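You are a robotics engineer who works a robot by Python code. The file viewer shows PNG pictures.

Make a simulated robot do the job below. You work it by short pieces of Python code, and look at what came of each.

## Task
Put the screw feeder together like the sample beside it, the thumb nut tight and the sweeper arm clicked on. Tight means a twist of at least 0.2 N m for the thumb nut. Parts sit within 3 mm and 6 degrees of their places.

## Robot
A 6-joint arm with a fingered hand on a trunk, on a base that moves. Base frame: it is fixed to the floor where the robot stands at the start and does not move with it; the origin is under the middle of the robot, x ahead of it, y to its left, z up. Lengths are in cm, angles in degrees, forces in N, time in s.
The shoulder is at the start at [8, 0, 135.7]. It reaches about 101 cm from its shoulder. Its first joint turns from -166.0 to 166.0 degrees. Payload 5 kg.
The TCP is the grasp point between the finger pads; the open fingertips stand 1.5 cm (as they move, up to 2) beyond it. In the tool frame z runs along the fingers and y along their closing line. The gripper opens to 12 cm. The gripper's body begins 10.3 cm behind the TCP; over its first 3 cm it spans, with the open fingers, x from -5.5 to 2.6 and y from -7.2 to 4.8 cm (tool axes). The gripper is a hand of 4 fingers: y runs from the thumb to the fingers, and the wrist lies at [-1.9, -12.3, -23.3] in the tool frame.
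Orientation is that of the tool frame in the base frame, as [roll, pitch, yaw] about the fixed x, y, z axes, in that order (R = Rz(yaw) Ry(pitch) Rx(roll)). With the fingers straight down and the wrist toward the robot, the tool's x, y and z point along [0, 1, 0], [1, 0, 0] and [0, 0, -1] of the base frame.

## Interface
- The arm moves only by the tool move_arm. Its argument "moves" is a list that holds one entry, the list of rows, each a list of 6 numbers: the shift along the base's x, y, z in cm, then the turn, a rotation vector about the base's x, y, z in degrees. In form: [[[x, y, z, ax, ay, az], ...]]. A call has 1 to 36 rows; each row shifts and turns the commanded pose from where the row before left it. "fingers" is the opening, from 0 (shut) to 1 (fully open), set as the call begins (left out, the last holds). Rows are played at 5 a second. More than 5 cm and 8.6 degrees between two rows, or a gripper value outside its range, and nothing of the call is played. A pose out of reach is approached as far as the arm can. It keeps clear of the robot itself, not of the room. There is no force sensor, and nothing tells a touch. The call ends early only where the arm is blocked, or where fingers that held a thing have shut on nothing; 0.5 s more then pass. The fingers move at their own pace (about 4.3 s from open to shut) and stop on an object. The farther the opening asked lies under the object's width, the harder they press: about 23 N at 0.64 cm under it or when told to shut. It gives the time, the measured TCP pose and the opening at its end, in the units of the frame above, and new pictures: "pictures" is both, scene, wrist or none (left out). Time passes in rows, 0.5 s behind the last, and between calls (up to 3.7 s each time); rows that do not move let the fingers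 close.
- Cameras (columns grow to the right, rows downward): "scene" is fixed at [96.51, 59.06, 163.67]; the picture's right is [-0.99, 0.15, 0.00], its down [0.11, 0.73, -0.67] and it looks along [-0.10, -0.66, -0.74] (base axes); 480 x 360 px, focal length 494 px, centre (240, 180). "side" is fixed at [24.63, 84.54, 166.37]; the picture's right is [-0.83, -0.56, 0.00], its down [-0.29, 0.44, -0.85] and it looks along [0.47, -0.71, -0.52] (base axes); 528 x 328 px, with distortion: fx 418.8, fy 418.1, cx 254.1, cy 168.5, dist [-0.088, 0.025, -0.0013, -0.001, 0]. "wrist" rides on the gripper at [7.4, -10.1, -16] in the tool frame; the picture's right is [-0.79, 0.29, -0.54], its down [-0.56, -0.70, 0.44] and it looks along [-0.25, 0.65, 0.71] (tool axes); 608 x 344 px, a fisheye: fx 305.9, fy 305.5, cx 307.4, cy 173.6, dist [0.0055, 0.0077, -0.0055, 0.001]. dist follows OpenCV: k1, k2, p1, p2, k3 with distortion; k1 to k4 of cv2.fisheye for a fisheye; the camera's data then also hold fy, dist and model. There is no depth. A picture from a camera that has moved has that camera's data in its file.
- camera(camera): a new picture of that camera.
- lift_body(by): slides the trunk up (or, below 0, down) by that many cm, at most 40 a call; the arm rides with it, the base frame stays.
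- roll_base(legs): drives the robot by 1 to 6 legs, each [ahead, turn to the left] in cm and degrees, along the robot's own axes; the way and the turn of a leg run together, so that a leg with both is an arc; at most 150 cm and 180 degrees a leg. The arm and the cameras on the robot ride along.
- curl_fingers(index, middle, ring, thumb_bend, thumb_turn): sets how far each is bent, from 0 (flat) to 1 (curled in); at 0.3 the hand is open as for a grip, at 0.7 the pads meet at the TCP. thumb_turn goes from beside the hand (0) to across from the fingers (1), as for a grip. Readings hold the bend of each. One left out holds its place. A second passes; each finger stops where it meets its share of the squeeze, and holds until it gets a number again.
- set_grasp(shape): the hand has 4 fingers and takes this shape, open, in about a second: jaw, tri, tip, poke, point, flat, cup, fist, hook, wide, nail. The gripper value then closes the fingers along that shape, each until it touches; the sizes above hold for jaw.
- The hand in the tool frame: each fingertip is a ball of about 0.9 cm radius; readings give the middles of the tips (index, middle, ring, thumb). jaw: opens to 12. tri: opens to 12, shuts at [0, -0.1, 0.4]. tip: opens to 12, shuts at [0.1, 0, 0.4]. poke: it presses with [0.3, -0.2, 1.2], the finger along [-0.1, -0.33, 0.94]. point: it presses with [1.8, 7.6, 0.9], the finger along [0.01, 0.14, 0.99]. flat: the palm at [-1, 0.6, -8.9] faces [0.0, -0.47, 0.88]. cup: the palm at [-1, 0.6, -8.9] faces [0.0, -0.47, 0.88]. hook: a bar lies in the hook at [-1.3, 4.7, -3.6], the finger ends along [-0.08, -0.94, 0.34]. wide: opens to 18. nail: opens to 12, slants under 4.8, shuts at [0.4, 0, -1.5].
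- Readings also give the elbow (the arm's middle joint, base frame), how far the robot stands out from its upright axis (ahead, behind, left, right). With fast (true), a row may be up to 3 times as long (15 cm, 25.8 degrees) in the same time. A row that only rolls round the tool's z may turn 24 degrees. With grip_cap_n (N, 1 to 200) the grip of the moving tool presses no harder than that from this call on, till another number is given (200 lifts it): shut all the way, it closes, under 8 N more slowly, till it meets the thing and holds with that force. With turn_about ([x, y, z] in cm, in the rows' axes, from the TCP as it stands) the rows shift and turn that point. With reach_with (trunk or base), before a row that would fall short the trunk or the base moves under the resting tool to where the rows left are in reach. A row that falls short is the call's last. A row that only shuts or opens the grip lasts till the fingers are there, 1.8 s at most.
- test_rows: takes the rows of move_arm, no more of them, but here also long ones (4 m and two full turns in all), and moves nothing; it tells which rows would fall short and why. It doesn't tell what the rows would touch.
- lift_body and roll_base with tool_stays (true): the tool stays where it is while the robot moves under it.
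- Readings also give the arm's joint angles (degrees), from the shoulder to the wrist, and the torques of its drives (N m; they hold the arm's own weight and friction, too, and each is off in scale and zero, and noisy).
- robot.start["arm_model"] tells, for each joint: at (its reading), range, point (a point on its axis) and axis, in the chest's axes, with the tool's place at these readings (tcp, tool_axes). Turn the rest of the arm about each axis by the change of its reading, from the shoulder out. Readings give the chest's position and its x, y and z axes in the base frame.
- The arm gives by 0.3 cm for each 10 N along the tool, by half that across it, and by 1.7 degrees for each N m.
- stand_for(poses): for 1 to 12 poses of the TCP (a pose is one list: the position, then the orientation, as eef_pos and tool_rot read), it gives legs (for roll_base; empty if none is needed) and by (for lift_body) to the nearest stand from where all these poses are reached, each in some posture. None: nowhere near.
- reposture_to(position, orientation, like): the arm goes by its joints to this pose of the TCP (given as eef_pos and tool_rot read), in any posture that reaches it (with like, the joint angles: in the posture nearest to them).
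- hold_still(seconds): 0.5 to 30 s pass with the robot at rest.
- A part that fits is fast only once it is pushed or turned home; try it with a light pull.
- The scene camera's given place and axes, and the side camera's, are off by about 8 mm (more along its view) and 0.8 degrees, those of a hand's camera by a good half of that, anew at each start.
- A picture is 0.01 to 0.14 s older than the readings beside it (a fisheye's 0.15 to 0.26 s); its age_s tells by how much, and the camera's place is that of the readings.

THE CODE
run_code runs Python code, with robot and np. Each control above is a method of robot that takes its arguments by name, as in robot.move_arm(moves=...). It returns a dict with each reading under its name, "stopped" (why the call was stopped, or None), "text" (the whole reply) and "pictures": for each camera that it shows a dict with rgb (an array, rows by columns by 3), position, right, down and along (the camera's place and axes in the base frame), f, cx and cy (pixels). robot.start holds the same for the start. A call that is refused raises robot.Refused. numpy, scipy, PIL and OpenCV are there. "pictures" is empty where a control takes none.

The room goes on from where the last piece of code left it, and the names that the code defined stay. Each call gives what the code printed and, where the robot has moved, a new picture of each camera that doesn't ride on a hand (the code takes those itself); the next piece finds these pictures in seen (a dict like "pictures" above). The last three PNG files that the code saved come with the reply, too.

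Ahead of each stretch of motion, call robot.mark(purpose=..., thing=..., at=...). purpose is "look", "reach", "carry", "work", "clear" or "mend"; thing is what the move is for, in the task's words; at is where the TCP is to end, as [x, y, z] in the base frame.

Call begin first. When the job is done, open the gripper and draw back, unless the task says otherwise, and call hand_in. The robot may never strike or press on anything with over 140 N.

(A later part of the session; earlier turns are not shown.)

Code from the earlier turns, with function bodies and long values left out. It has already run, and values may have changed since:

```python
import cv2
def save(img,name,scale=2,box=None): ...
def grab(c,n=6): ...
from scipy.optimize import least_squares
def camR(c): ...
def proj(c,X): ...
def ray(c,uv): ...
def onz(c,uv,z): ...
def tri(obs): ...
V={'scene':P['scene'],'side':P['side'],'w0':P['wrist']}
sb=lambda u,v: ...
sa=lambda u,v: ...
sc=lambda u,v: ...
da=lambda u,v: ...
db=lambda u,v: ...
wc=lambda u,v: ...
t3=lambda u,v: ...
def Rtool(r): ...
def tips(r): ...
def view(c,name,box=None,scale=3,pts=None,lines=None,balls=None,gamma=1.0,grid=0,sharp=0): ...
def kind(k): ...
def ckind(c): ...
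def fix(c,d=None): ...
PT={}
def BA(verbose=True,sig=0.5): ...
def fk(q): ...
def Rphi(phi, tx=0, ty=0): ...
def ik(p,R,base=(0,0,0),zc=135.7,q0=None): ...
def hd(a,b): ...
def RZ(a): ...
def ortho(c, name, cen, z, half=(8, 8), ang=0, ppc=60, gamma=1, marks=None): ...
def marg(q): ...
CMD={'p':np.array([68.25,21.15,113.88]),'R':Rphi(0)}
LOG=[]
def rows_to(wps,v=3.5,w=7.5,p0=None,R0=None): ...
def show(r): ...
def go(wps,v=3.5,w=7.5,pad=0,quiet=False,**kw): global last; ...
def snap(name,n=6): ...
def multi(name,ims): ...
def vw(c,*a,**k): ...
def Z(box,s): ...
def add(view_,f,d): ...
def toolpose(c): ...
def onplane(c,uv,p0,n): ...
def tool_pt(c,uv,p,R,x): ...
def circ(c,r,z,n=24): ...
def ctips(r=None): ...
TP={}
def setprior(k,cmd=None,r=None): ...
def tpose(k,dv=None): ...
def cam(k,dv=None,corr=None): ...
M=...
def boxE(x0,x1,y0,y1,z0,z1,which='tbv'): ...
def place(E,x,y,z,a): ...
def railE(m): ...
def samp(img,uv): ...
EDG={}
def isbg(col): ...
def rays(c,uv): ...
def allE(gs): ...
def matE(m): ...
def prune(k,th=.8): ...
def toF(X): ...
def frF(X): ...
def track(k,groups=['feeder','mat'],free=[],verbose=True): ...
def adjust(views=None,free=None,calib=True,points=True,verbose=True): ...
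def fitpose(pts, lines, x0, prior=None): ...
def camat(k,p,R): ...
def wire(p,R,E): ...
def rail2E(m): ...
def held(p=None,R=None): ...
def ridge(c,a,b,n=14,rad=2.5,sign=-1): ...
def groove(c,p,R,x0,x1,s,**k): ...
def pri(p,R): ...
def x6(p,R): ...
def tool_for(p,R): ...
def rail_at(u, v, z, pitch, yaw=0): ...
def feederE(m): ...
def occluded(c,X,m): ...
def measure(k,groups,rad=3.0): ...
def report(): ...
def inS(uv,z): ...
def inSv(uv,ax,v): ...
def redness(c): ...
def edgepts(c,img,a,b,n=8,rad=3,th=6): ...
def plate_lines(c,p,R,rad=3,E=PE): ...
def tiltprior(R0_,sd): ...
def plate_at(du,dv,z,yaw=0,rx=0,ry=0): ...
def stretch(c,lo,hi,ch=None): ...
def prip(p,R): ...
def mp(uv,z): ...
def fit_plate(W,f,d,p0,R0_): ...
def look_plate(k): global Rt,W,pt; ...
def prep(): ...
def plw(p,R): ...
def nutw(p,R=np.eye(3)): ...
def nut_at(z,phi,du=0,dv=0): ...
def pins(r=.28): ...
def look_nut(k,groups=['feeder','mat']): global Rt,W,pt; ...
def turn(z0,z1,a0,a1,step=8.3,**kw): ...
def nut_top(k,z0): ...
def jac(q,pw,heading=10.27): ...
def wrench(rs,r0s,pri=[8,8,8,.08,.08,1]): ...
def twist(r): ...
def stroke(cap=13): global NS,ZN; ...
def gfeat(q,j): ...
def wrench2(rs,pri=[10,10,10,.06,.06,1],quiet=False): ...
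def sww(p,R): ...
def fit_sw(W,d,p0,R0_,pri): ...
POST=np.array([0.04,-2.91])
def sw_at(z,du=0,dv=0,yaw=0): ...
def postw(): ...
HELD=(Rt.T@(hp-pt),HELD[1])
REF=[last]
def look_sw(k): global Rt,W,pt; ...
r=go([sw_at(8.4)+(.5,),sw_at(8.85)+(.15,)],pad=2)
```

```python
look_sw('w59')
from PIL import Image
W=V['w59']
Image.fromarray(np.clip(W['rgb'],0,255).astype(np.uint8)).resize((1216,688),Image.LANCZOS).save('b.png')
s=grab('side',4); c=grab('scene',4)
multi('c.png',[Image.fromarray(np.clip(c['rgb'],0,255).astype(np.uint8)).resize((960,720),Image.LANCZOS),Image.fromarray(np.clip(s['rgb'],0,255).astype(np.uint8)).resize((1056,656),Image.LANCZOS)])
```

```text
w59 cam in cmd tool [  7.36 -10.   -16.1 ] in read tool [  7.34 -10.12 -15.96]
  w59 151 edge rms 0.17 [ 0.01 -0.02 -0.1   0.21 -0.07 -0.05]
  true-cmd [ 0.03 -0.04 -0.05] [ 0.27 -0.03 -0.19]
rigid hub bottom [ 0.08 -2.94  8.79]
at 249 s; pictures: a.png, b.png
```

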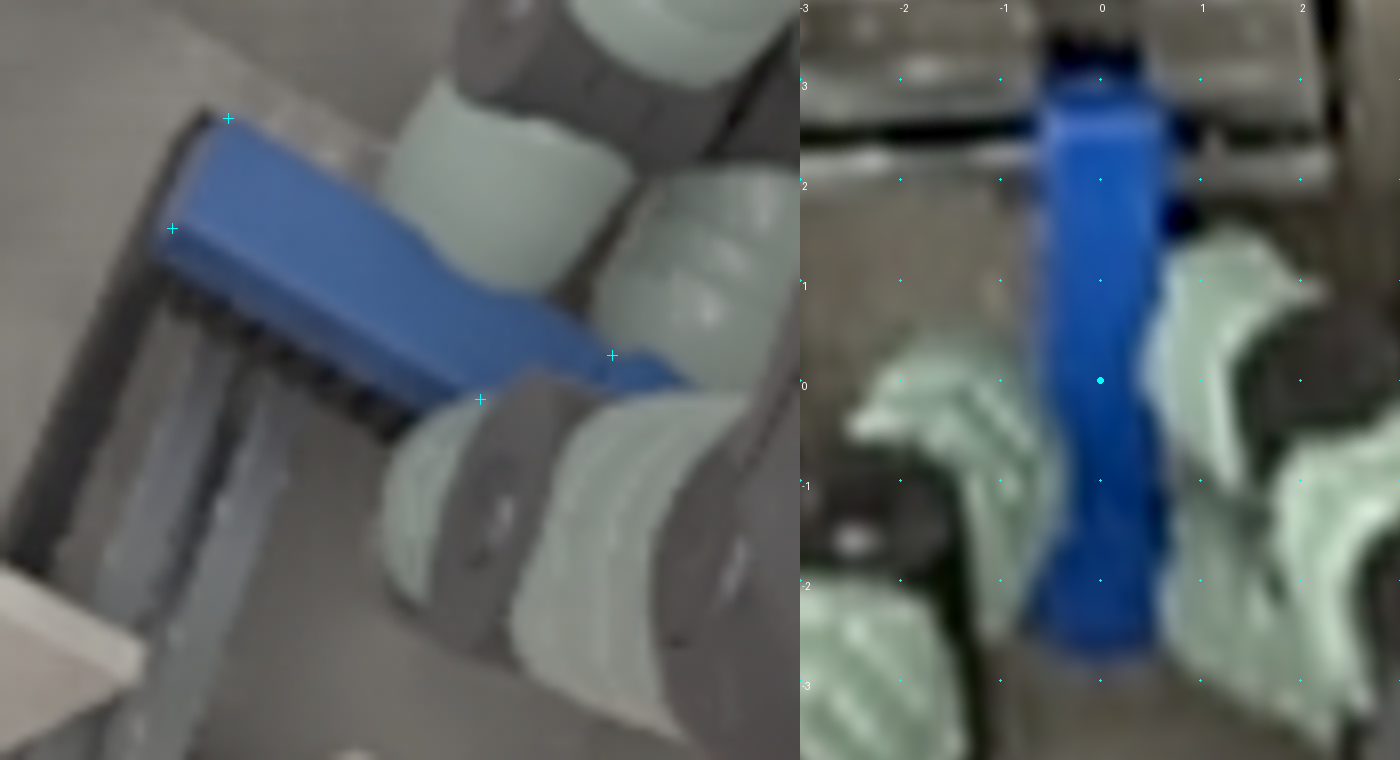

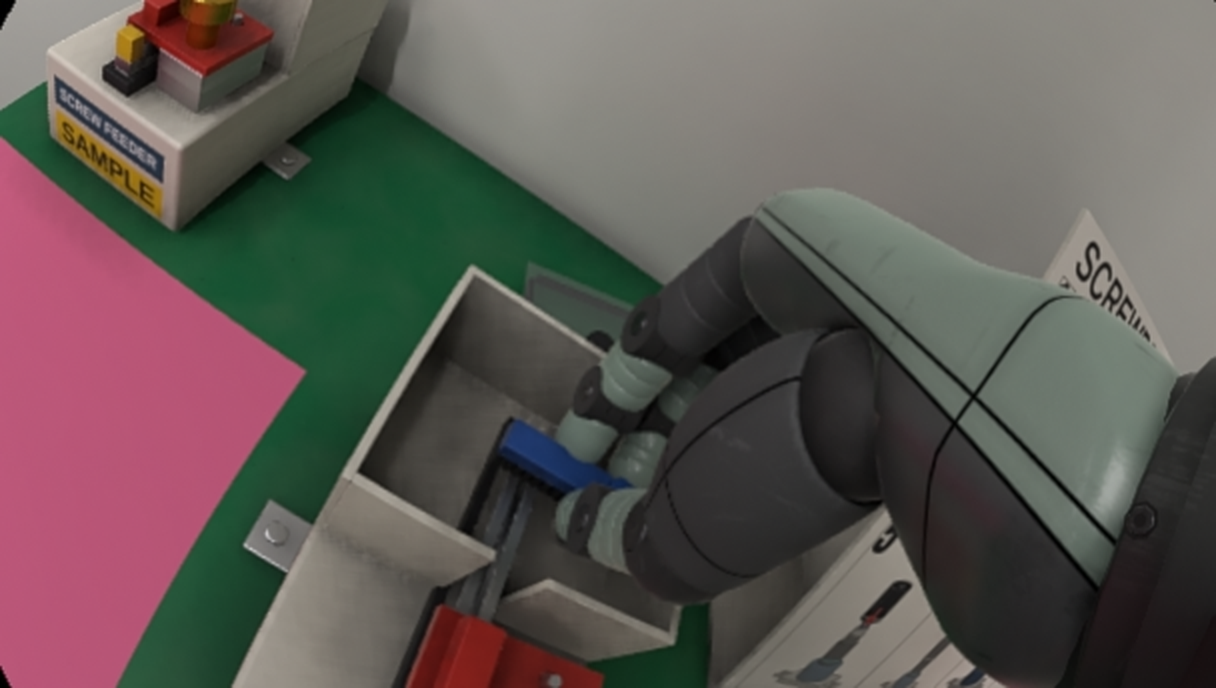

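```python
print(list(V.keys()))
print(PT); print({k:v for k,v in M.items()})
print(HELD)
c=cam('scene59')
view(c,'a.png',None,2.5,grid=20)
V['side59']=grab('side',6)
view(cam('side59'),'b.png',None,2.5,grid=20)
for i,(p,R,r) in enumerate(LOG[-14:]):
    print(len(LOG)-14+i,r['time_s'],toF(held(p,R)[0]),np.array(r['eef_pos'])-p,r['tool_rot'],r['width'],r['joint torques'])
```

```text
['scene', 'side', 'w0', 'w1', 'scene1', 'w2', 'scene2', 'side2', 'w3', 'w4', 'scene4', 'w5', 'w6', 'w7', 'scene7', 'side7', 'w8', 'scene8', 'side8', 'w9', 'w10', 'scene10', 'w11', 'w12', 'scene12', 'w13', 'scene13', 'w14', 'scene14', 'side14', 'w15', 'scene15', 'side15', 'w16', 'w17', 'w18', 'w19', 'scene19', 'side19', 'w20', 'w21', 'w22', 'scene22', 'side22', 'w23', 'scene23', 'side23', 'w24', 'w25', 'w26', 'w27', 'w28', 'scene28', 'side28', 'w29', 'w30', 'w31', 'scene31', 'side31', 'w32', 'w33', 'w34', 'w35', 'w36', 'w37', 'w38', 'w39', 'w40', 'w41', 'w42', 'w43', 'w44', 'w45', 'w46', 'w47', 'w48', 'w49', 'w50', 'scene50', 'w51', 'w52', 'w53', 'scene53', 'w54', 'scene54', 'side54', 'w55', 'scene55', 'w56', 'scene56', 'w57', 'scene57', 'w58', 'scene58', 'w59', 'scene59']
{'hA': array([97.79,  0.36, 93.02]), 'hB': array([89.  ,  2.05, 93.  ]), 'hC': array([99.86, 11.03, 92.99]), 'hD': array([90.98, 12.7 , 93.06]), 'b_bot_fl': array([83.22, 14.13, 82.11]), 'b_top_fl': array([83.17, 14.09, 87.95]), 'b_top_fr': array([81.16,  3.64, 87.89]), 'b_bot_bl': array([99.75, 11.01, 82.06]), 'nut': array([104.53,  12.72,  84.75]), 'm_br': array([99.64, 15.18, 82.05]), 'm_fr': array([79.01, 19.09, 82.07]), 'm_bl': array([104.01,  38.82,  82.1 ]), 'm_fl': array([83.4 , 42.57, 82.14]), 'snut': array([107.33,  26.62,  93.55]), 'hole1': array([114.92,  14.23,  82.51]), 'hole2': array([114.84,  16.77,  82.59]),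 'yel': array([ 74.41, -20.92,  84.66]), 'railend': array([77.59, -7.71, 84.04]), 'hub': array([ 76.32, -31.57,  83.31]), 'spring': array([ 73.84, -32.24,  84.04]), 'brass': array([ 83.66, -35.47,  82.52]), 'washer': array([ 84.77, -29.51,  82.41]), 'm2_fl': array([ 71.42, -21.07,  82.05]), 'spindle': array([ 82.19, -15.59,  96.08]), 'stud': array([85.06,  5.54, 91.63]), 'post': array([93.91,  3.66, 91.41]), 'tab': array([91.78, 13.89, 82.36]), 'sign_top': array([104.6 ,  -9.14, 108.13]), 'sign_bot': array([89.53, -8.98, 82.54]), 'blk_fl': array([84.  ,  7.05, 90.26]), 'blk_fr': array([83.4 ,  4.24, 90.34]), 'blk_br': array([88.05,  3.31, 90.41]), 'ch_fl': array([82.81,  9.68, 88.88]), 'ch_fr': array([82.55,  7.83, 88.69]), 'ch_br': array([97.12,  5.11, 88.78]), 'dowel': array([87.58,  5.01, 91.22]), 'slot_l': array([90.21,  8.26, 92.95]), 'slot_r': array([89.78,  6.48, 93.01]), 'lid1': array([102.28,  -4.08,  82.74]), 'lid2': array([113.15,  -2.97,  82.83]), 's_bot_fr': array([103.54,  24.76,  82.14]), 'stab': array([111.63,  21.99,  82.24]), 'ctab': array([ 83.12, -10.41,  82.27]), 'cpl1': array([ 86.07, -12.3 ,  82.66]), 'cpl2': array([ 79.71, -11.09,  82.73]), 'ped': array([93.91,  3.68, 90.51]), 'pc_a': array([116.91,  17.69,  82.23]), 'pc_b': array([116.85,  12.82,  82.44]), 'pc_d': array([110.62,  17.79,  82.93]), 'rib_a': array([112.68,  17.34,  83.51]), 'rib_d': array([111.41,  17.45,  83.72]), 'lid3': array([112.37,   5.8 ,  82.58]), 'lid4': array([101.37,   4.48,  82.11]), 'knob': array([107.35,   0.82,  84.23]), 'bit': array([ 76.25, -25.26,  87.11])}
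{'fx': np.float64(94.41568635628828), 'fy': np.float64(6.548736039593763), 'fa': np.float64(-10.683700521105688), 'zt': np.float64(82.06984936570774), 'hu': np.float64(4.4889026516101005), 'hv': np.float64(5.458445091147901), 'uf': np.float64(-12.387891280368562), 'hb': np.float64(5.841592267509978), 'hh': np.float64(10.954760141798932), 'cu0': np.float64(-11.857149696584315), 'cu1': np.float64(2.939700579636871), 'cv': np.float64(1.0173605841936575), 'ch': np.float64(0.7834300075451298), 'bu0': np.float64(-10.3), 'bu1': np.float64(-5.500000000000001), 'bv0': np.float64(-1.4500000000000002), 'bv1': np.float64(-4.35), 'bh': np.float64(2.3), 'rx': np.float64(75.92811941094901), 'ry': np.float64(-14.528686475583873), 'ra': np.float64(76.56307867396777), 'rl': np.float64(7.0089313377989795), 'rw': np.float64(0.6190888300499721), 'rh': np.float64(1.9879061957461), 'mu0': np.float64(-9.185014951080372), 'mu1': np.float64(11.825525322798196), 'mv0': np.float64(-10.803543039080042), 'mv1': np.float64(13.230425043826617), 'ma': np.float64(-10.610063691131899), 'r2x': np.float64(76.19576853111836), 'r2y': np.float64(-10.299561096994978), 'r2a': np.float64(76.22031043173638), 'cz': np.float64(5.929582133209259), 'ct': np.float64(0.33854744151930327), 'cvo': np.float64(-0.008224681674941354)}
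(array([-0.93, -0.22,  1.36]), array([[ 1.  , -0.01,  0.  ],
       [-0.01, -1.  ,  0.07],
       [ 0.  , -0.07, -1.  ]]))
88 227.6 [-9.74 -3.36  9.89] [ 0.02  0.23 -0.06] [177.6, -0.2, 24.4] 3.84 [1.43, 7.14, 0.43, 7.22, -0.78, 1.06, -0.38]
89 232.0 [-10.7  -40.07   6.31] [0.22 0.14 0.09] [177.9, -0.2, 45.0] 3.02 [1.61, 18.96, 0.87, 7.31, 0.66, 1.27, -0.21]
90 233.9 [-10.8  -40.31   0.26] [-0.    0.32  0.24] [177.6, 0.1, 34.8] 2.35 [1.87, 19.94, 0.51, 7.18, 0.5, 1.34, -0.29]
91 234.5 [-10.8  -40.31   0.2 ] [-0.07  0.06  0.11] [177.6, 0.1, 34.7] 2.35 [1.06, 19.27, 0.62, 6.83, 0.42, 1.13, -0.23]
92 236.2 [-10.8  -40.31   0.2 ] [-0.07  0.08  0.11] [177.6, 0.1, 34.8] 0.74 [1.03, 19.76, -0.02, 7.44, 0.37, 1.33, -0.18]
93 237.8 [-10.8  -40.31   6.7 ] [-0.07  0.03  0.16] [177.6, 0.2, 34.8] 0.74 [0.95, 19.3, 0.5, 7.46, 0.5, 1.33, -0.22]
94 242.0 [-0.01 -2.81 10.58] [-0.09  0.02  0.04] [176.1, -0.3, 78.4] 0.71 [1.56, 11.35, 0.81, 7.9, 0.71, 1.26, -0.22]
95 243.6 [ 0.04 -2.91  9.  ] [-0.05  0.12  0.06] [176.2, -0.3, 78.5] 0.74 [0.95, 8.36, 0.33, 7.14, 0.84, 0.38, -0.2]
96 244.7 [ 0.04 -2.91  8.45] [0.01 0.11 0.24] [176.1, -0.3, 78.4] 0.74 [1.61, 9.75, -0.18, 6.53, 0.45, 0.92, -0.32]
97 245.5 [ 0.04 -2.91  8.25] [-0.    0.11  0.33] [175.8, -0.1, 78.4] 0.66 [1.48, 9.68, 0.75, 5.68, 0.14, 0.57, -0.28]
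98 246.0 [ 0.04 -2.91  8.05] [-0.    0.1   0.52] [175.7, 0.0, 78.4] 0.66 [2.04, 7.85, 0.16, 3.49, 0.08, 0.41, -0.3]
99 246.5 [ 0.04 -2.91  7.85] [0.01 0.1  0.7 ] [175.5, 0.0, 78.3] 0.66 [1.83, 7.0, 0.21, 3.43, -0.22, 0.25, -0.35]
100 247.2 [ 0.04 -2.91  7.5 ] [0.09 0.17 1.01] [175.3, 0.1, 78.5] 0.66 [1.45, 4.07, -0.02, 0.09, -0.74, -0.23, -0.43]
101 248.7 [ 0.04 -2.91  8.85] [ 0.04 -0.    0.1 ] [176.4, -0.2, 78.3] 0.67 [1.61, 12.15, 1.16, 7.25, 0.68, 1.13, -0.31]
at 249 s; pictures: a.png, b.png
```

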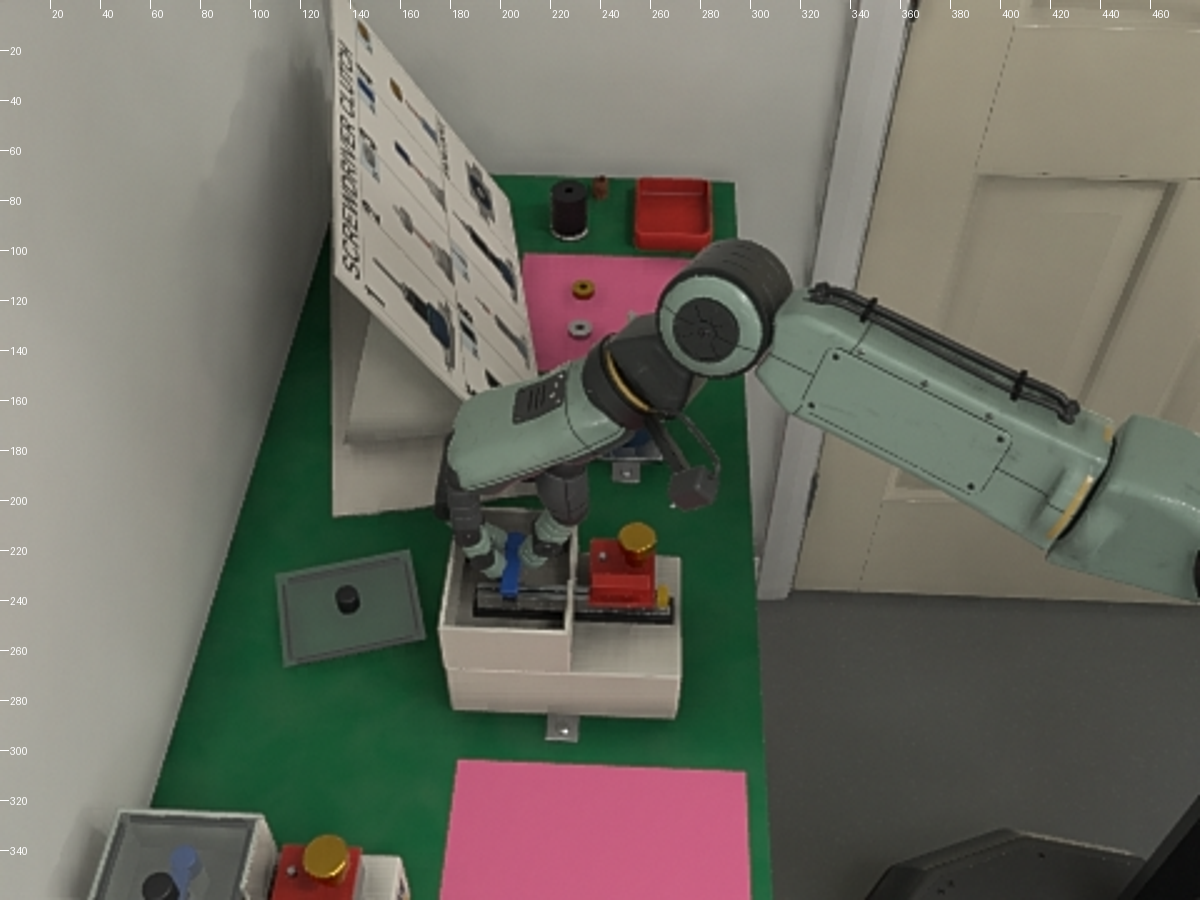

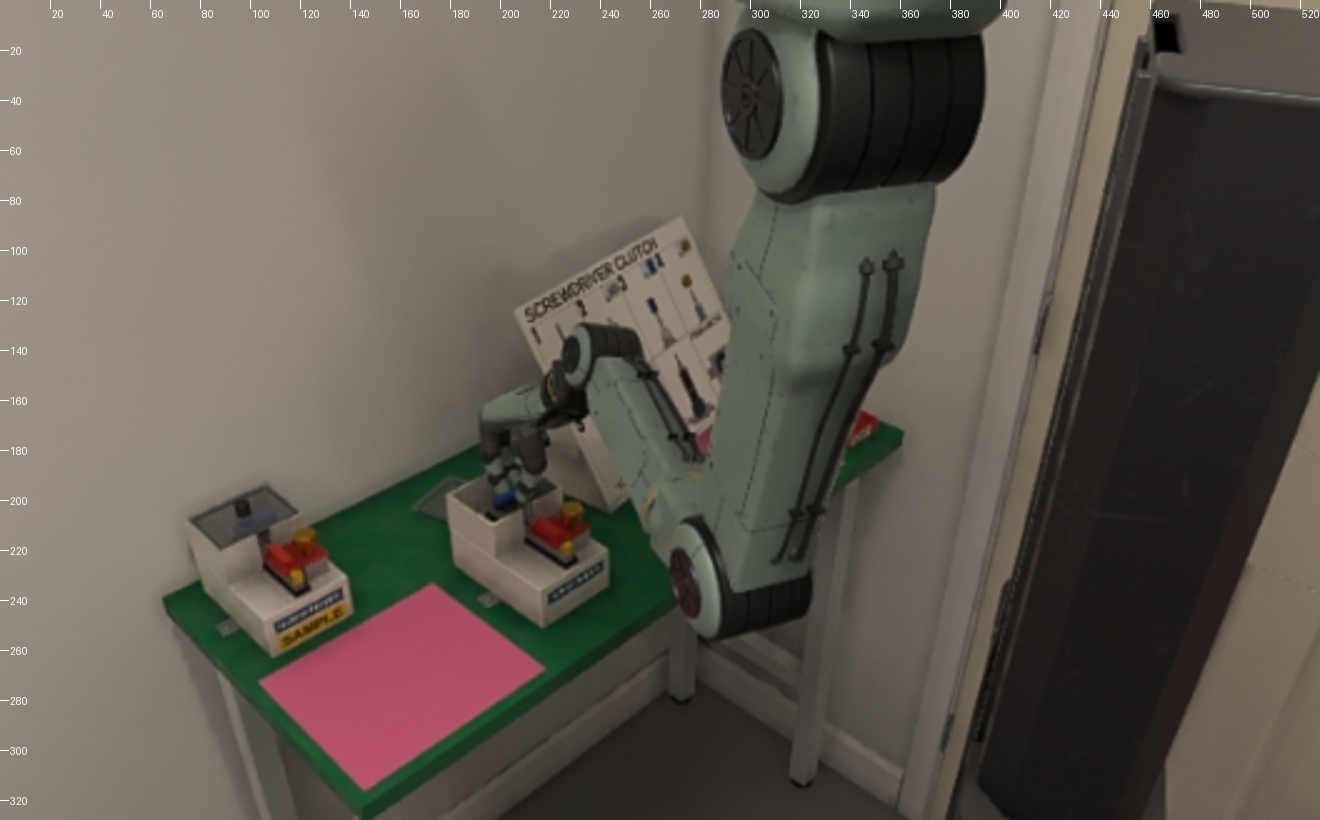

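```python
robot.mark(purpose='work',thing='sweeper arm',at=list(map(float,sw_at(8.45)[0])))
r=go([sw_at(10.4)],v=0.8,pad=1); REF2=[r]
wrench([r],REF)
r=go([sw_at(9.5),(*sw_at(8.5),0.35),(*sw_at(7.0),0.4)],v=0.9,pad=2)
wrench([r],REF); print(np.array(r['eef_pos'])-CMD['p'], r['fingertips'])
look_sw('w60')
```

```text
t 249.6 stopped None cmd [94.23  4.56 93.84] err [ 0.04 -0.06  0.2 ] rot err [ 0.13  0.14 -0.19] w 0.67
  q [46.3, 6.9, 0.0, 96.0, 17.3, -65.9, -26.1] tq [1.58, 11.87, 0.93, 8.01, 0.83, 1.11, -0.18] chest [38.0, 28.99, 152.79]
  tips [[1.23, 1.03, 0.53], [-1.07, 1.12, 0.48], [-3.28, -0.53, -7.77], [0.08, -1.4, 0.27]] bend [0.68, 0.68, 1.0, 0.66, 1.0]
   hand exerts F [-0.68  0.58  0.93] M [ 0.01  0.   -0.02] sd [1.19 0.67 1.3  0.08 0.08 0.11]
t 251.7 stopped None cmd [94.23  4.56 90.44] err [0.01 0.09 1.49] rot err [-0.46 -1.27 -0.29] w 0.67
  q [46.4, 6.3, 0.0, 92.4, 18.4, -60.7, -27.9] tq [2.13, 1.92, 0.36, -1.77, -1.22, -0.54, -0.53] chest [37.58, 29.28, 152.63]
  tips [[1.04, 1.04, 0.51], [-1.16, 1.25, 0.42], [-3.28, -0.53, -7.77], [0.15, -1.51, 0.36]] bend [0.69, 0.69, 1.0, 0.66, 1.0]
   hand exerts F [  2.15  -2.6  -21.68] M [-0.    0.01 -0.03] sd [1.26 0.68 1.36 0.08 0.08 0.11]
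[0.01 0.09 1.49] [[1.04, 1.04, 0.51], [-1.16, 1.25, 0.42], [-3.28, -0.53, -7.77], [0.15, -1.51, 0.36]]
w60 cam in cmd tool [  7.39 -10.27 -17.33] in read tool [  7.19 -10.02 -16.11]
  w60 183 edge rms 0.25 [ 0.02 -0.05  0.52  0.01 -0.18 -0.13]
  true-cmd [ 0.04 -0.06  1.44] [-0.29 -1.02 -0.3 ]
rigid hub bottom [ 0.11 -2.96  8.44]
at 252 s; pictures: scene, side, a.png
```

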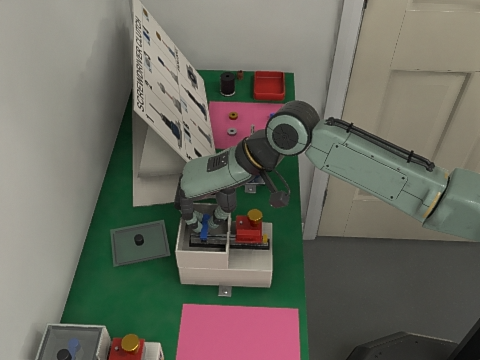

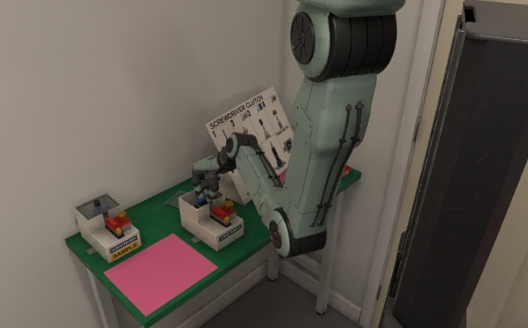

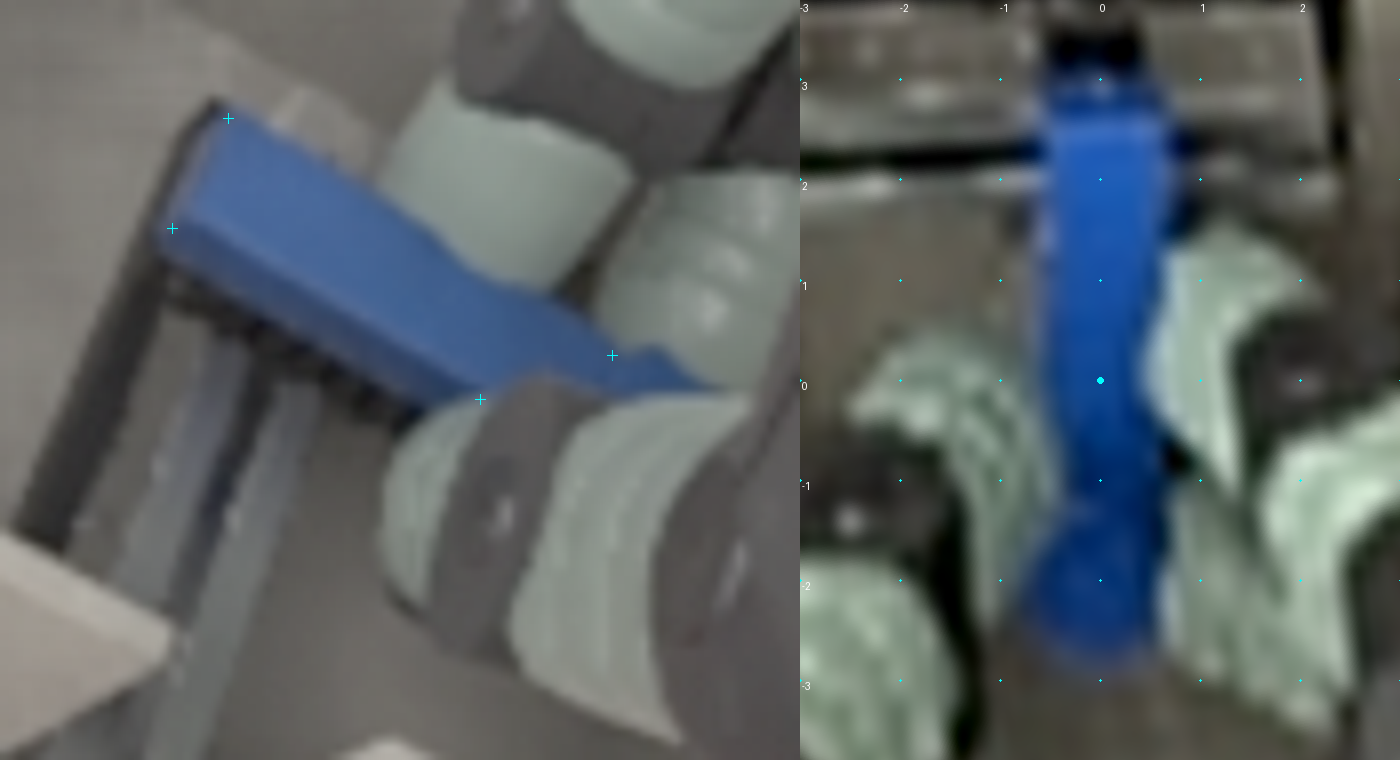

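```python
P=frF([POST[0],POST[1],8.9])
ims=[]
for k in V:
    if k[0]!='w': continue
    try: c=cam(k)
    except Exception as e: continue
    uv=proj(c,P[None])[0]; d=np.linalg.norm(c['position']-P)
    H=np.array([76.3,-31.5,82.8]); uh=proj(c,H[None])[0]; dh=np.linalg.norm(c['position']-H)
    S=np.array([116,25,91.5]); us=proj(c,S[None])[0]; ds=np.linalg.norm(c['position']-S)
    print(k,uv.round(),round(d),'| hub',uh.round(),round(dh),'| samp',us.round(),round(ds))
```

```text
w0 [351. 206.] 58 | hub [422. 350.] 79 | samp [298.  79.] 70
w2 [200.  87.] 39 | hub [372. 303.] 50 | samp [143. -37.] 61
w4 [185. -12.] 30 | hub [420. 298.] 37 | samp [ 128. -104.] 58
w8 [183.  -4.] 31 | hub [413. 298.] 38 | samp [127. -98.] 58
w10 [240. -32.] 28 | hub [466. 294.] 38 | samp [ 156. -121.] 55
w13 [155.  85.] 33 | hub [409. 279.] 45 | samp [ 62. -19.] 57
w14 [206. 194.] 26 | hub [333. 117.] 61 | samp [-150.  276.] 29
w15 [229. 169.] 23 | hub [353. 110.] 60 | samp [-180.  241.] 27
w17 [236. 161.] 22 | hub [350. 114.] 60 | samp [-204.  215.] 25
w19 [390. 531.] 24 | hub [473. 573.] 63 | samp [220.  94.] 20
w23 [204. 168.] 23 | hub [336.  90.] 59 | samp [-173.  280.] 28
w26 [215. 152.] 22 | hub [351.  87.] 58 | samp [-187.  249.] 27
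w27 [288. 196.] 30 | hub [413. 174.] 66 | samp [-42. 141.] 30
w28 [440. 357.] 26 | hub [519. 386.] 64 | samp [141.  47.] 22
w31 [360. 271.] 29 | hub [227. 607.] 42 | samp [422. 134.] 53
w34 [160. 224.] 20 | hub [274.  51.] 54 | samp [-115.  508.] 30
w37 [371. 269.] 28 | hub [230. 613.] 41 | samp [430. 130.] 53
w45 [160. 221.] 20 | hub [276.  50.] 54 | samp [-119.  507.] 30
w47 [309. 165.] 28 | hub [463. 369.] 53 | samp [186. -28.] 45
w50 [-151.   67.] 32 | hub [275. 273.] 27 | samp [-166.  -38.] 61
w51 [-241.   83.] 29 | hub [310. 250.] 22 | samp [-249.  -17.] 58
w52 [-242.   82.] 29 | hub [310. 250.] 22 | samp [-250.  -18.] 59
w53 [-197.  149.] 31 | hub [268. 271.] 27 | samp [-233.   29.] 60
w54 [292. 261.] 23 | hub [460. 433.] 53 | samp [155.   2.] 38
w55 [302. 255.] 22 | hub [468. 432.] 53 | samp [159.  -8.] 37
w56 [304. 253.] 22 | hub [470. 432.] 52 | samp [160. -12.] 37
w58 [302. 254.] 22 | hub [468. 433.] 53 | samp [159. -11.] 37
w59 [302. 254.] 22 | hub [468. 433.] 53 | samp [159. -11.] 37
w60 [305. 253.] 21 | hub [470. 433.] 52 | samp [159. -13.] 37
at 252 s; pictures: none, as the robot has not moved
```

```python
ims=[]
for k in ['w14','w15','w17','w26','w45']:
    c=cam(k); u,v=proj(c,P[None])[0].round().astype(int)
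    ims.append(vw(c,(u-22,v-30,u+22,v+40),8,gamma=.6,pts=[frF([POST[0],POST[1],z]) for z in (8.44,9.34)]))
multi('a.png',ims)
ims=[]
for k in ['w2','w4','w10','w50','w51']:
    c=cam(k); u,v=proj(c,H[None])[0].round().astype(int)
    s=45 if k in('w50','w51') else 30
    ims.append(vw(c,(u-s-10,v-s,u+s-10,v+s),180/s,gamma=.6))
multi('b.png',ims)
ims=[]
for k in ['w19','w28','w31']:
    c=cam(k); u,v=proj(c,S[None])[0].round().astype(int)
    s=90 if k!='w31' else 45
    ims.append(vw(c,(u-s,v-s,u+s,v+s),300/s,gamma=.6))
multi('c.png',ims)
```

```text
at 252 s; pictures: a.png, b.png, c.png
```

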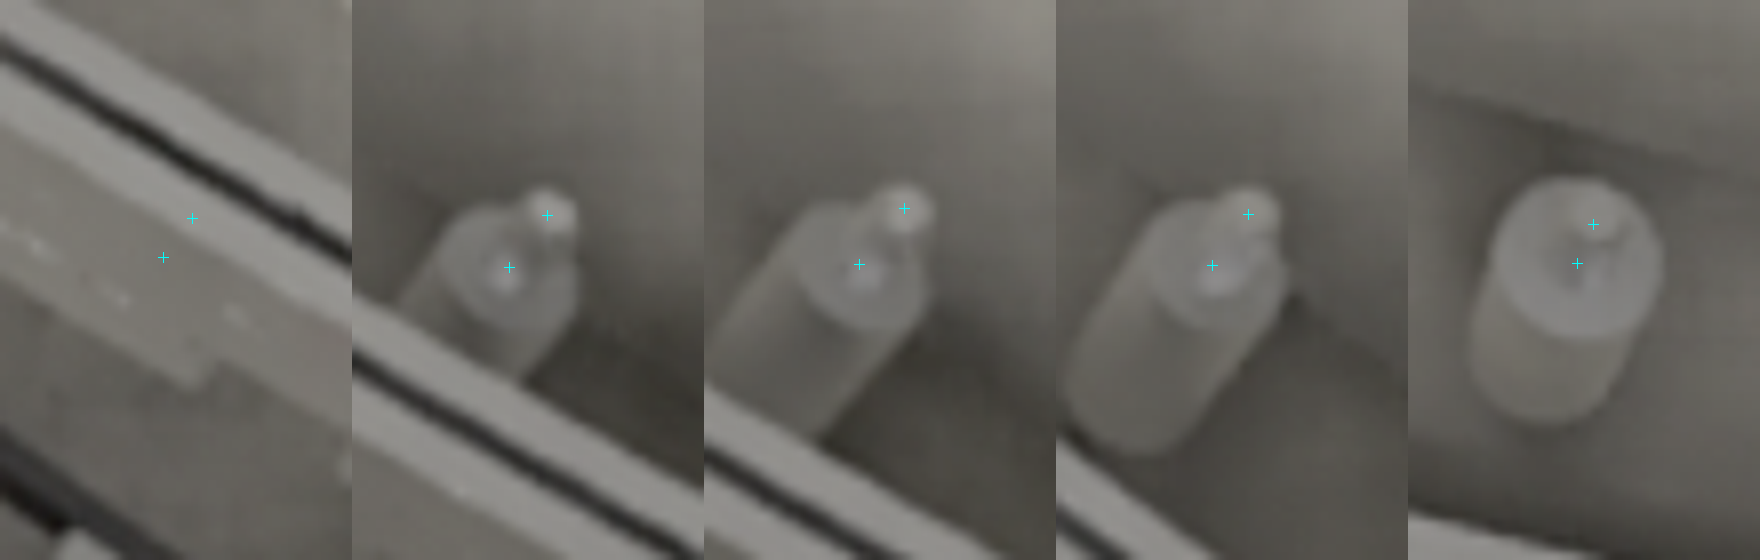

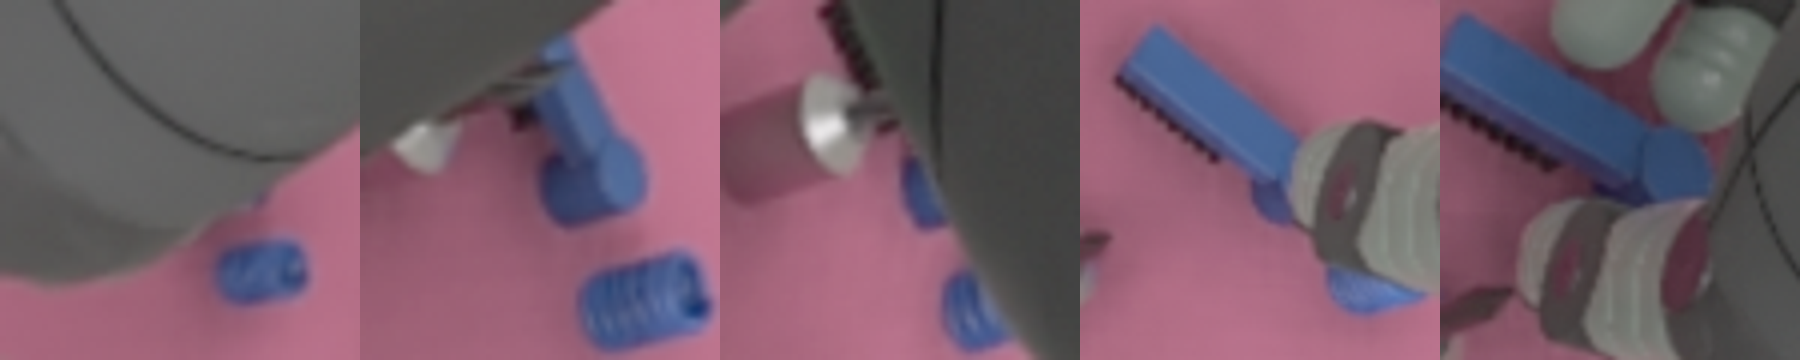

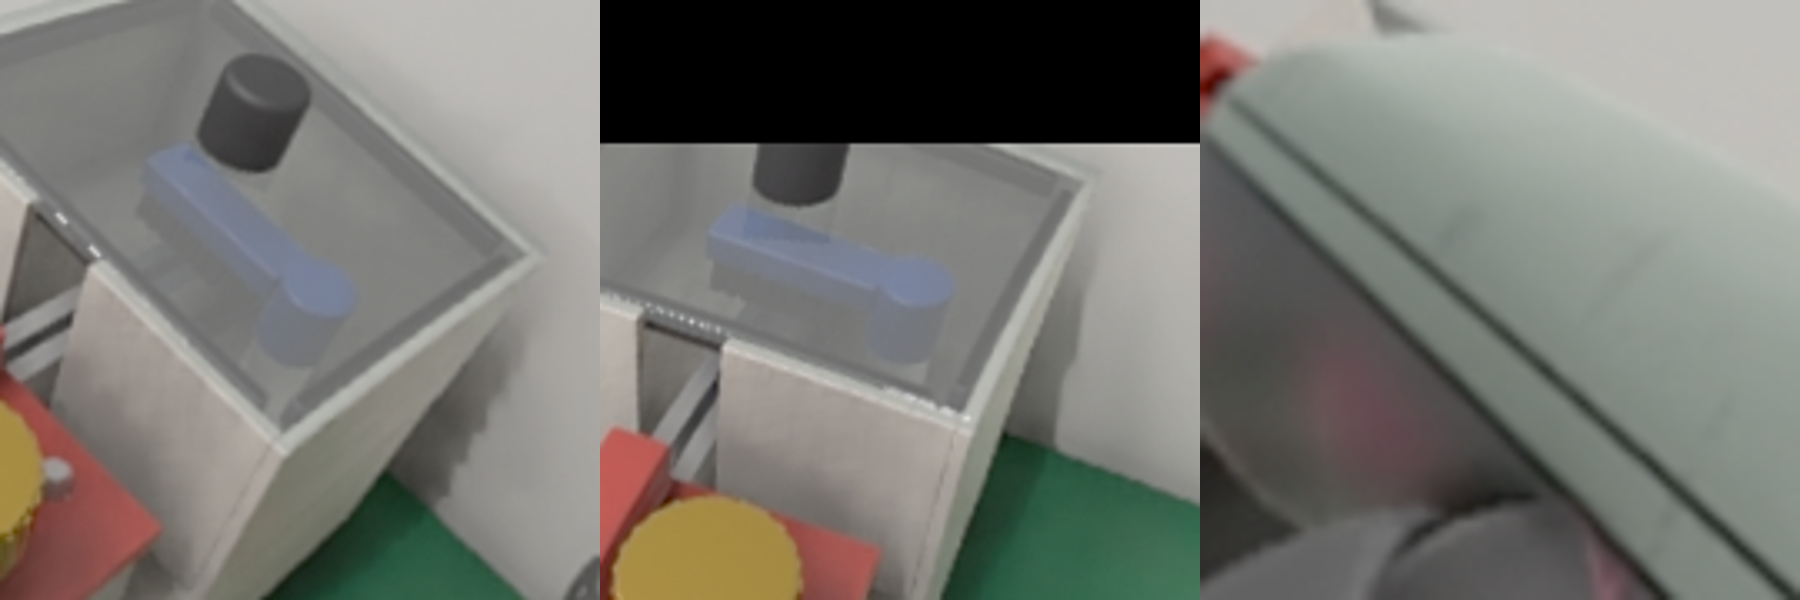

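```python
view(cam('w19'),'a.png',(100,0,340,200),6,gamma=.8,grid=10)
view(cam('w28'),'b.png',(20,0,260,200),6,gamma=.8,grid=10)
```

```text
at 252 s; pictures: a.png, b.png
```

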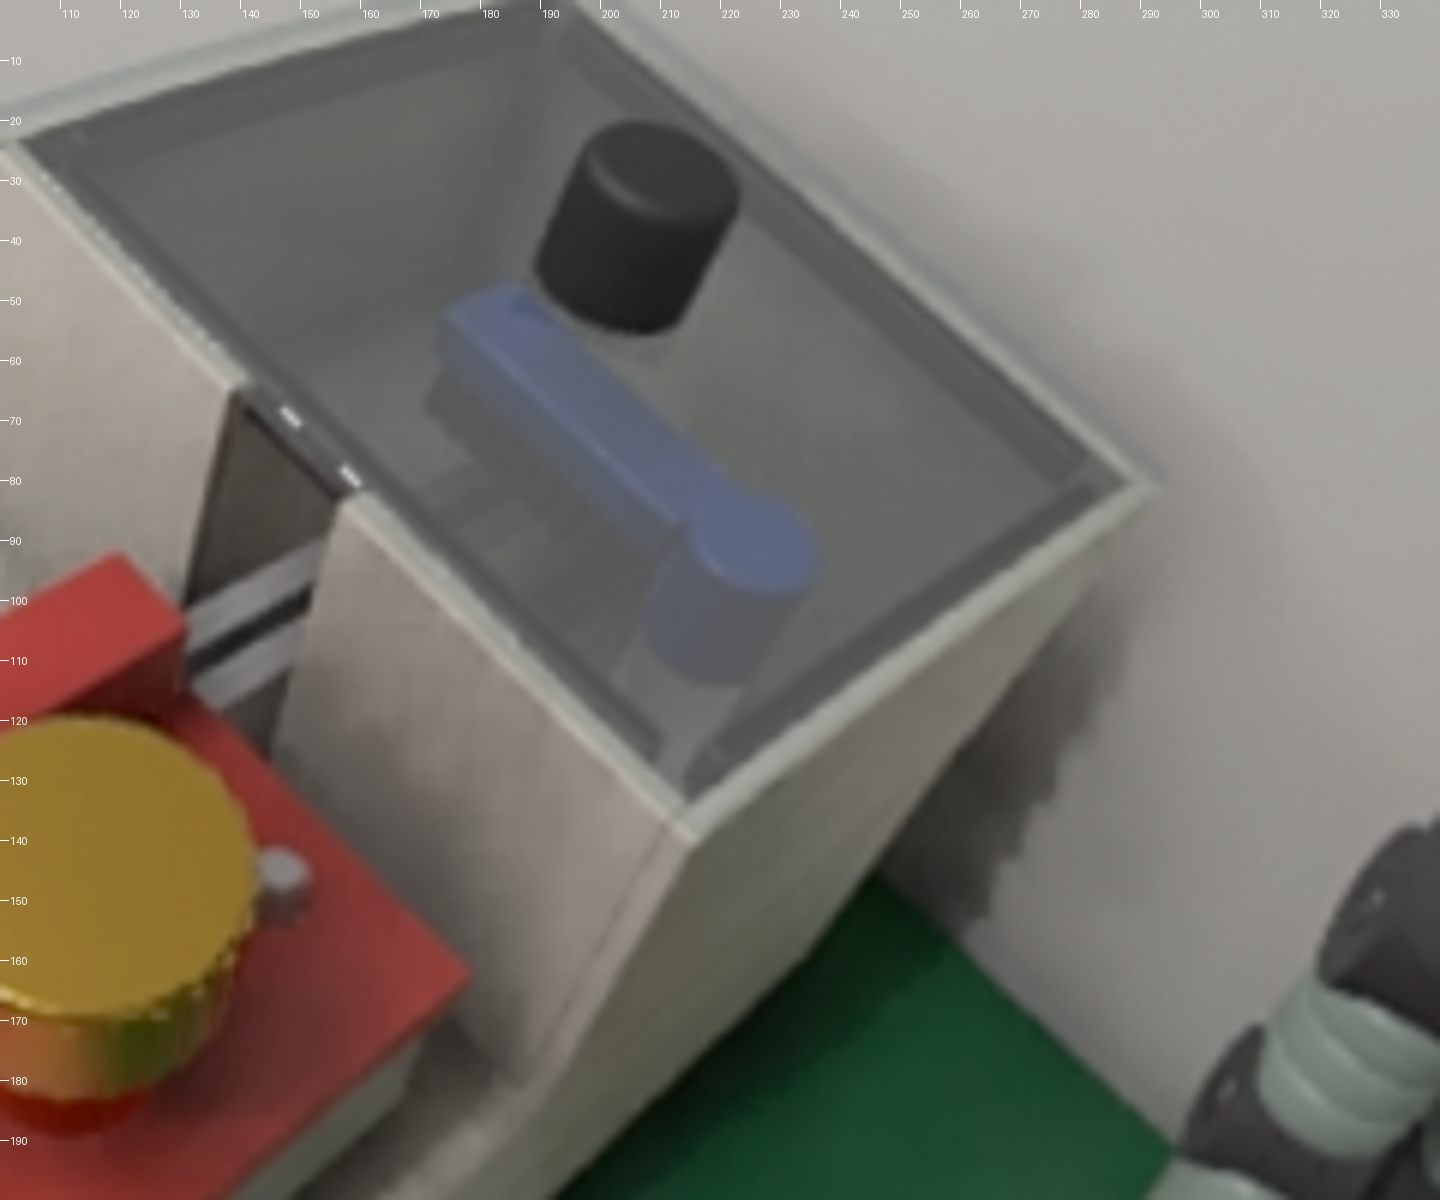

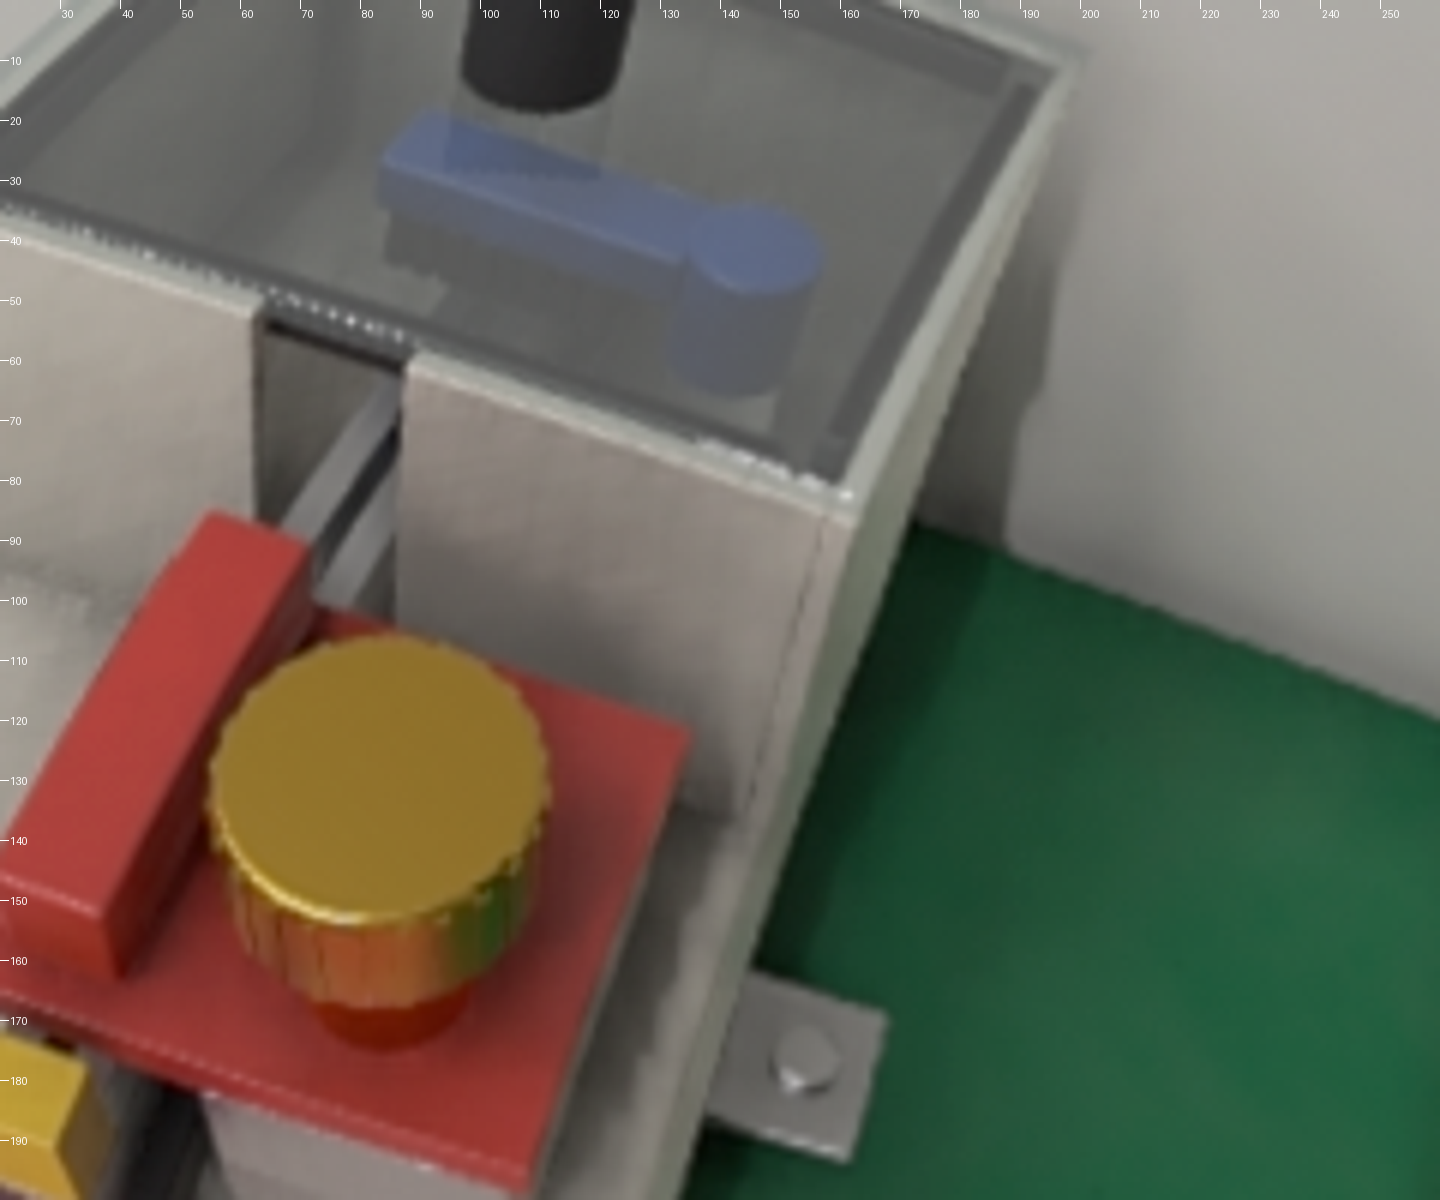

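```python
z19=Z((100,0),6); z28=Z((20,0),6); c19,c28=cam('w19'),cam('w28')
T={}
for n,a,b in [('hubtop',(755,541),(756,247)),('rimFR',(693,841),(855,524)),('slotR',(340,506),(408,368)),('slotL',(230,398),(252,319)),('armA',(444,313),(383,160)),('armB',(512,280),(431,108)),('redBR',(470,970),(692,734)),('lidBR',(1166,476),(1090,50))]:
    T[n],e=tri([(c19,z19(*a)),(c28,z28(*b))]); print(n,T[n],e)
# hub cylinder fit
def circres(c,uv,cen,r):
    Q=proj(c,circ(cen,r,cen[2],200)); return np.min(np.linalg.norm(Q-uv,axis=1))*(1 if cv2.pointPolygonTest(Q.astype(np.float32),tuple(map(float,uv)),False)<0 else -1)
top=[(c19,z19(*q)) for q in [(820,555),(808,520),(775,494),(772,594),(735,584),(700,548),(803,586)]]+[(c28,z28(*q)) for q in [(823,252),(805,218),(750,201),(765,293),(720,282),(692,248),(805,282)]]
bot=[(c19,z19(*q)) for q in [(718,686),(680,676),(652,648),(745,678)]]+[(c28,z28(*q)) for q in [(738,395),(700,386),(672,364),(772,387)]]
f=lambda x:[circres(c,uv,x[:3],x[3]) for c,uv in top]+[circres(c,uv,x[:3]-[0,0,x[4]],x[3]) for c,uv in bot]
s=least_squares(f,np.r_[T['hubtop'],.7,1.5],diff_step=1e-4); print(s.x,np.round(s.fun,1))
print('hub top over rim', s.x[2]-T['rimFR'][2], s.x[2]-T['slotR'][2],s.x[2]-T['slotL'][2])
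d=T['slotL']-T['rimFR']; sa=np.degrees(np.arctan2(d[1],d[0]))-90; print('sample heading',sa)
for n in T: print(n,RZ(sa).T@(T[n]-s.x[:3]))
```

```text
hubtop [115.95  24.78  92.11] [ 0.05 -0.2   0.03  0.22]
rimFR [111.23  23.18  93.04] [-0.01  0.06 -0.02 -0.06]
slotR [111.98  27.63  93.11] [ 0.04 -0.22  0.05  0.23]
slotL [112.48  29.38  92.88] [ 0.06 -0.31  0.07  0.31]
armA [116.1   29.21  92.11] [ 0.08 -0.33  0.06  0.34]
armB [116.99  28.96  92.28] [-0.01  0.05 -0.01 -0.05]
redBR [110.24  24.27  90.93] [-0.05  0.58 -0.22 -0.58]
lidBR [119.71  21.6   93.43] [ 0.08 -0.22  0.    0.24]
[115.83  24.77  92.24   0.77   1.53] [-0.4  0.2  0.3  0.4  0.4 -0.4 -0.2 -0.4  0.3  0.2  0.3  0.3 -0.2 -0.2  0.4  0.5 -0.1 -0.3 -0.2 -0.2 -0.1 -0.2]
hub top over rim -0.7993593655913429 -0.8641748257952031 -0.6382924365868234
sample heading -11.460157508014774
hubtop [ 0.12  0.04 -0.14]
rimFR [-4.2  -2.47  0.8 ]
slotR [-4.35  2.04  0.86]
slotL [-4.2   3.86  0.64]
armA [-0.62  4.4  -0.13]
armB [0.31 4.34 0.03]
redBR [-5.38 -1.6  -1.31]
lidBR [ 4.43 -2.34  1.19]
at 252 s; pictures: none, as the robot has not moved
```

```python
def swmodel(zb,yaw=0,du=0,dv=0):
    L=[]
    E=boxE(-.5,.5,.5,4.4,.8,1.55,'tbv')
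    R=RZ(M['fa']+yaw); p=frF([POST[0]+du,POST[1]+dv,zb])
    L=wire(p,R,E)+[circ(p,.77,p[2]+1.55),circ(p,.77,p[2])]
    return L
V['scene60']=grab('scene',10)
c=cam('w60')
multi('a.png',[vw(c,(240,195,330,280),9,gamma=.6),vw(c,(240,195,330,280),9,gamma=.6,lines=swmodel(8.47))])
c=stretch(cam('scene60'),10,200)
multi('b.png',[vw(c,(172,195,236,259),13,gamma=.7),vw(c,(172,195,236,259),13,gamma=.7,lines=swmodel(8.47)+list(allE(['feeder'])))])
```

```text
at 252 s; pictures: a.png, b.png
```

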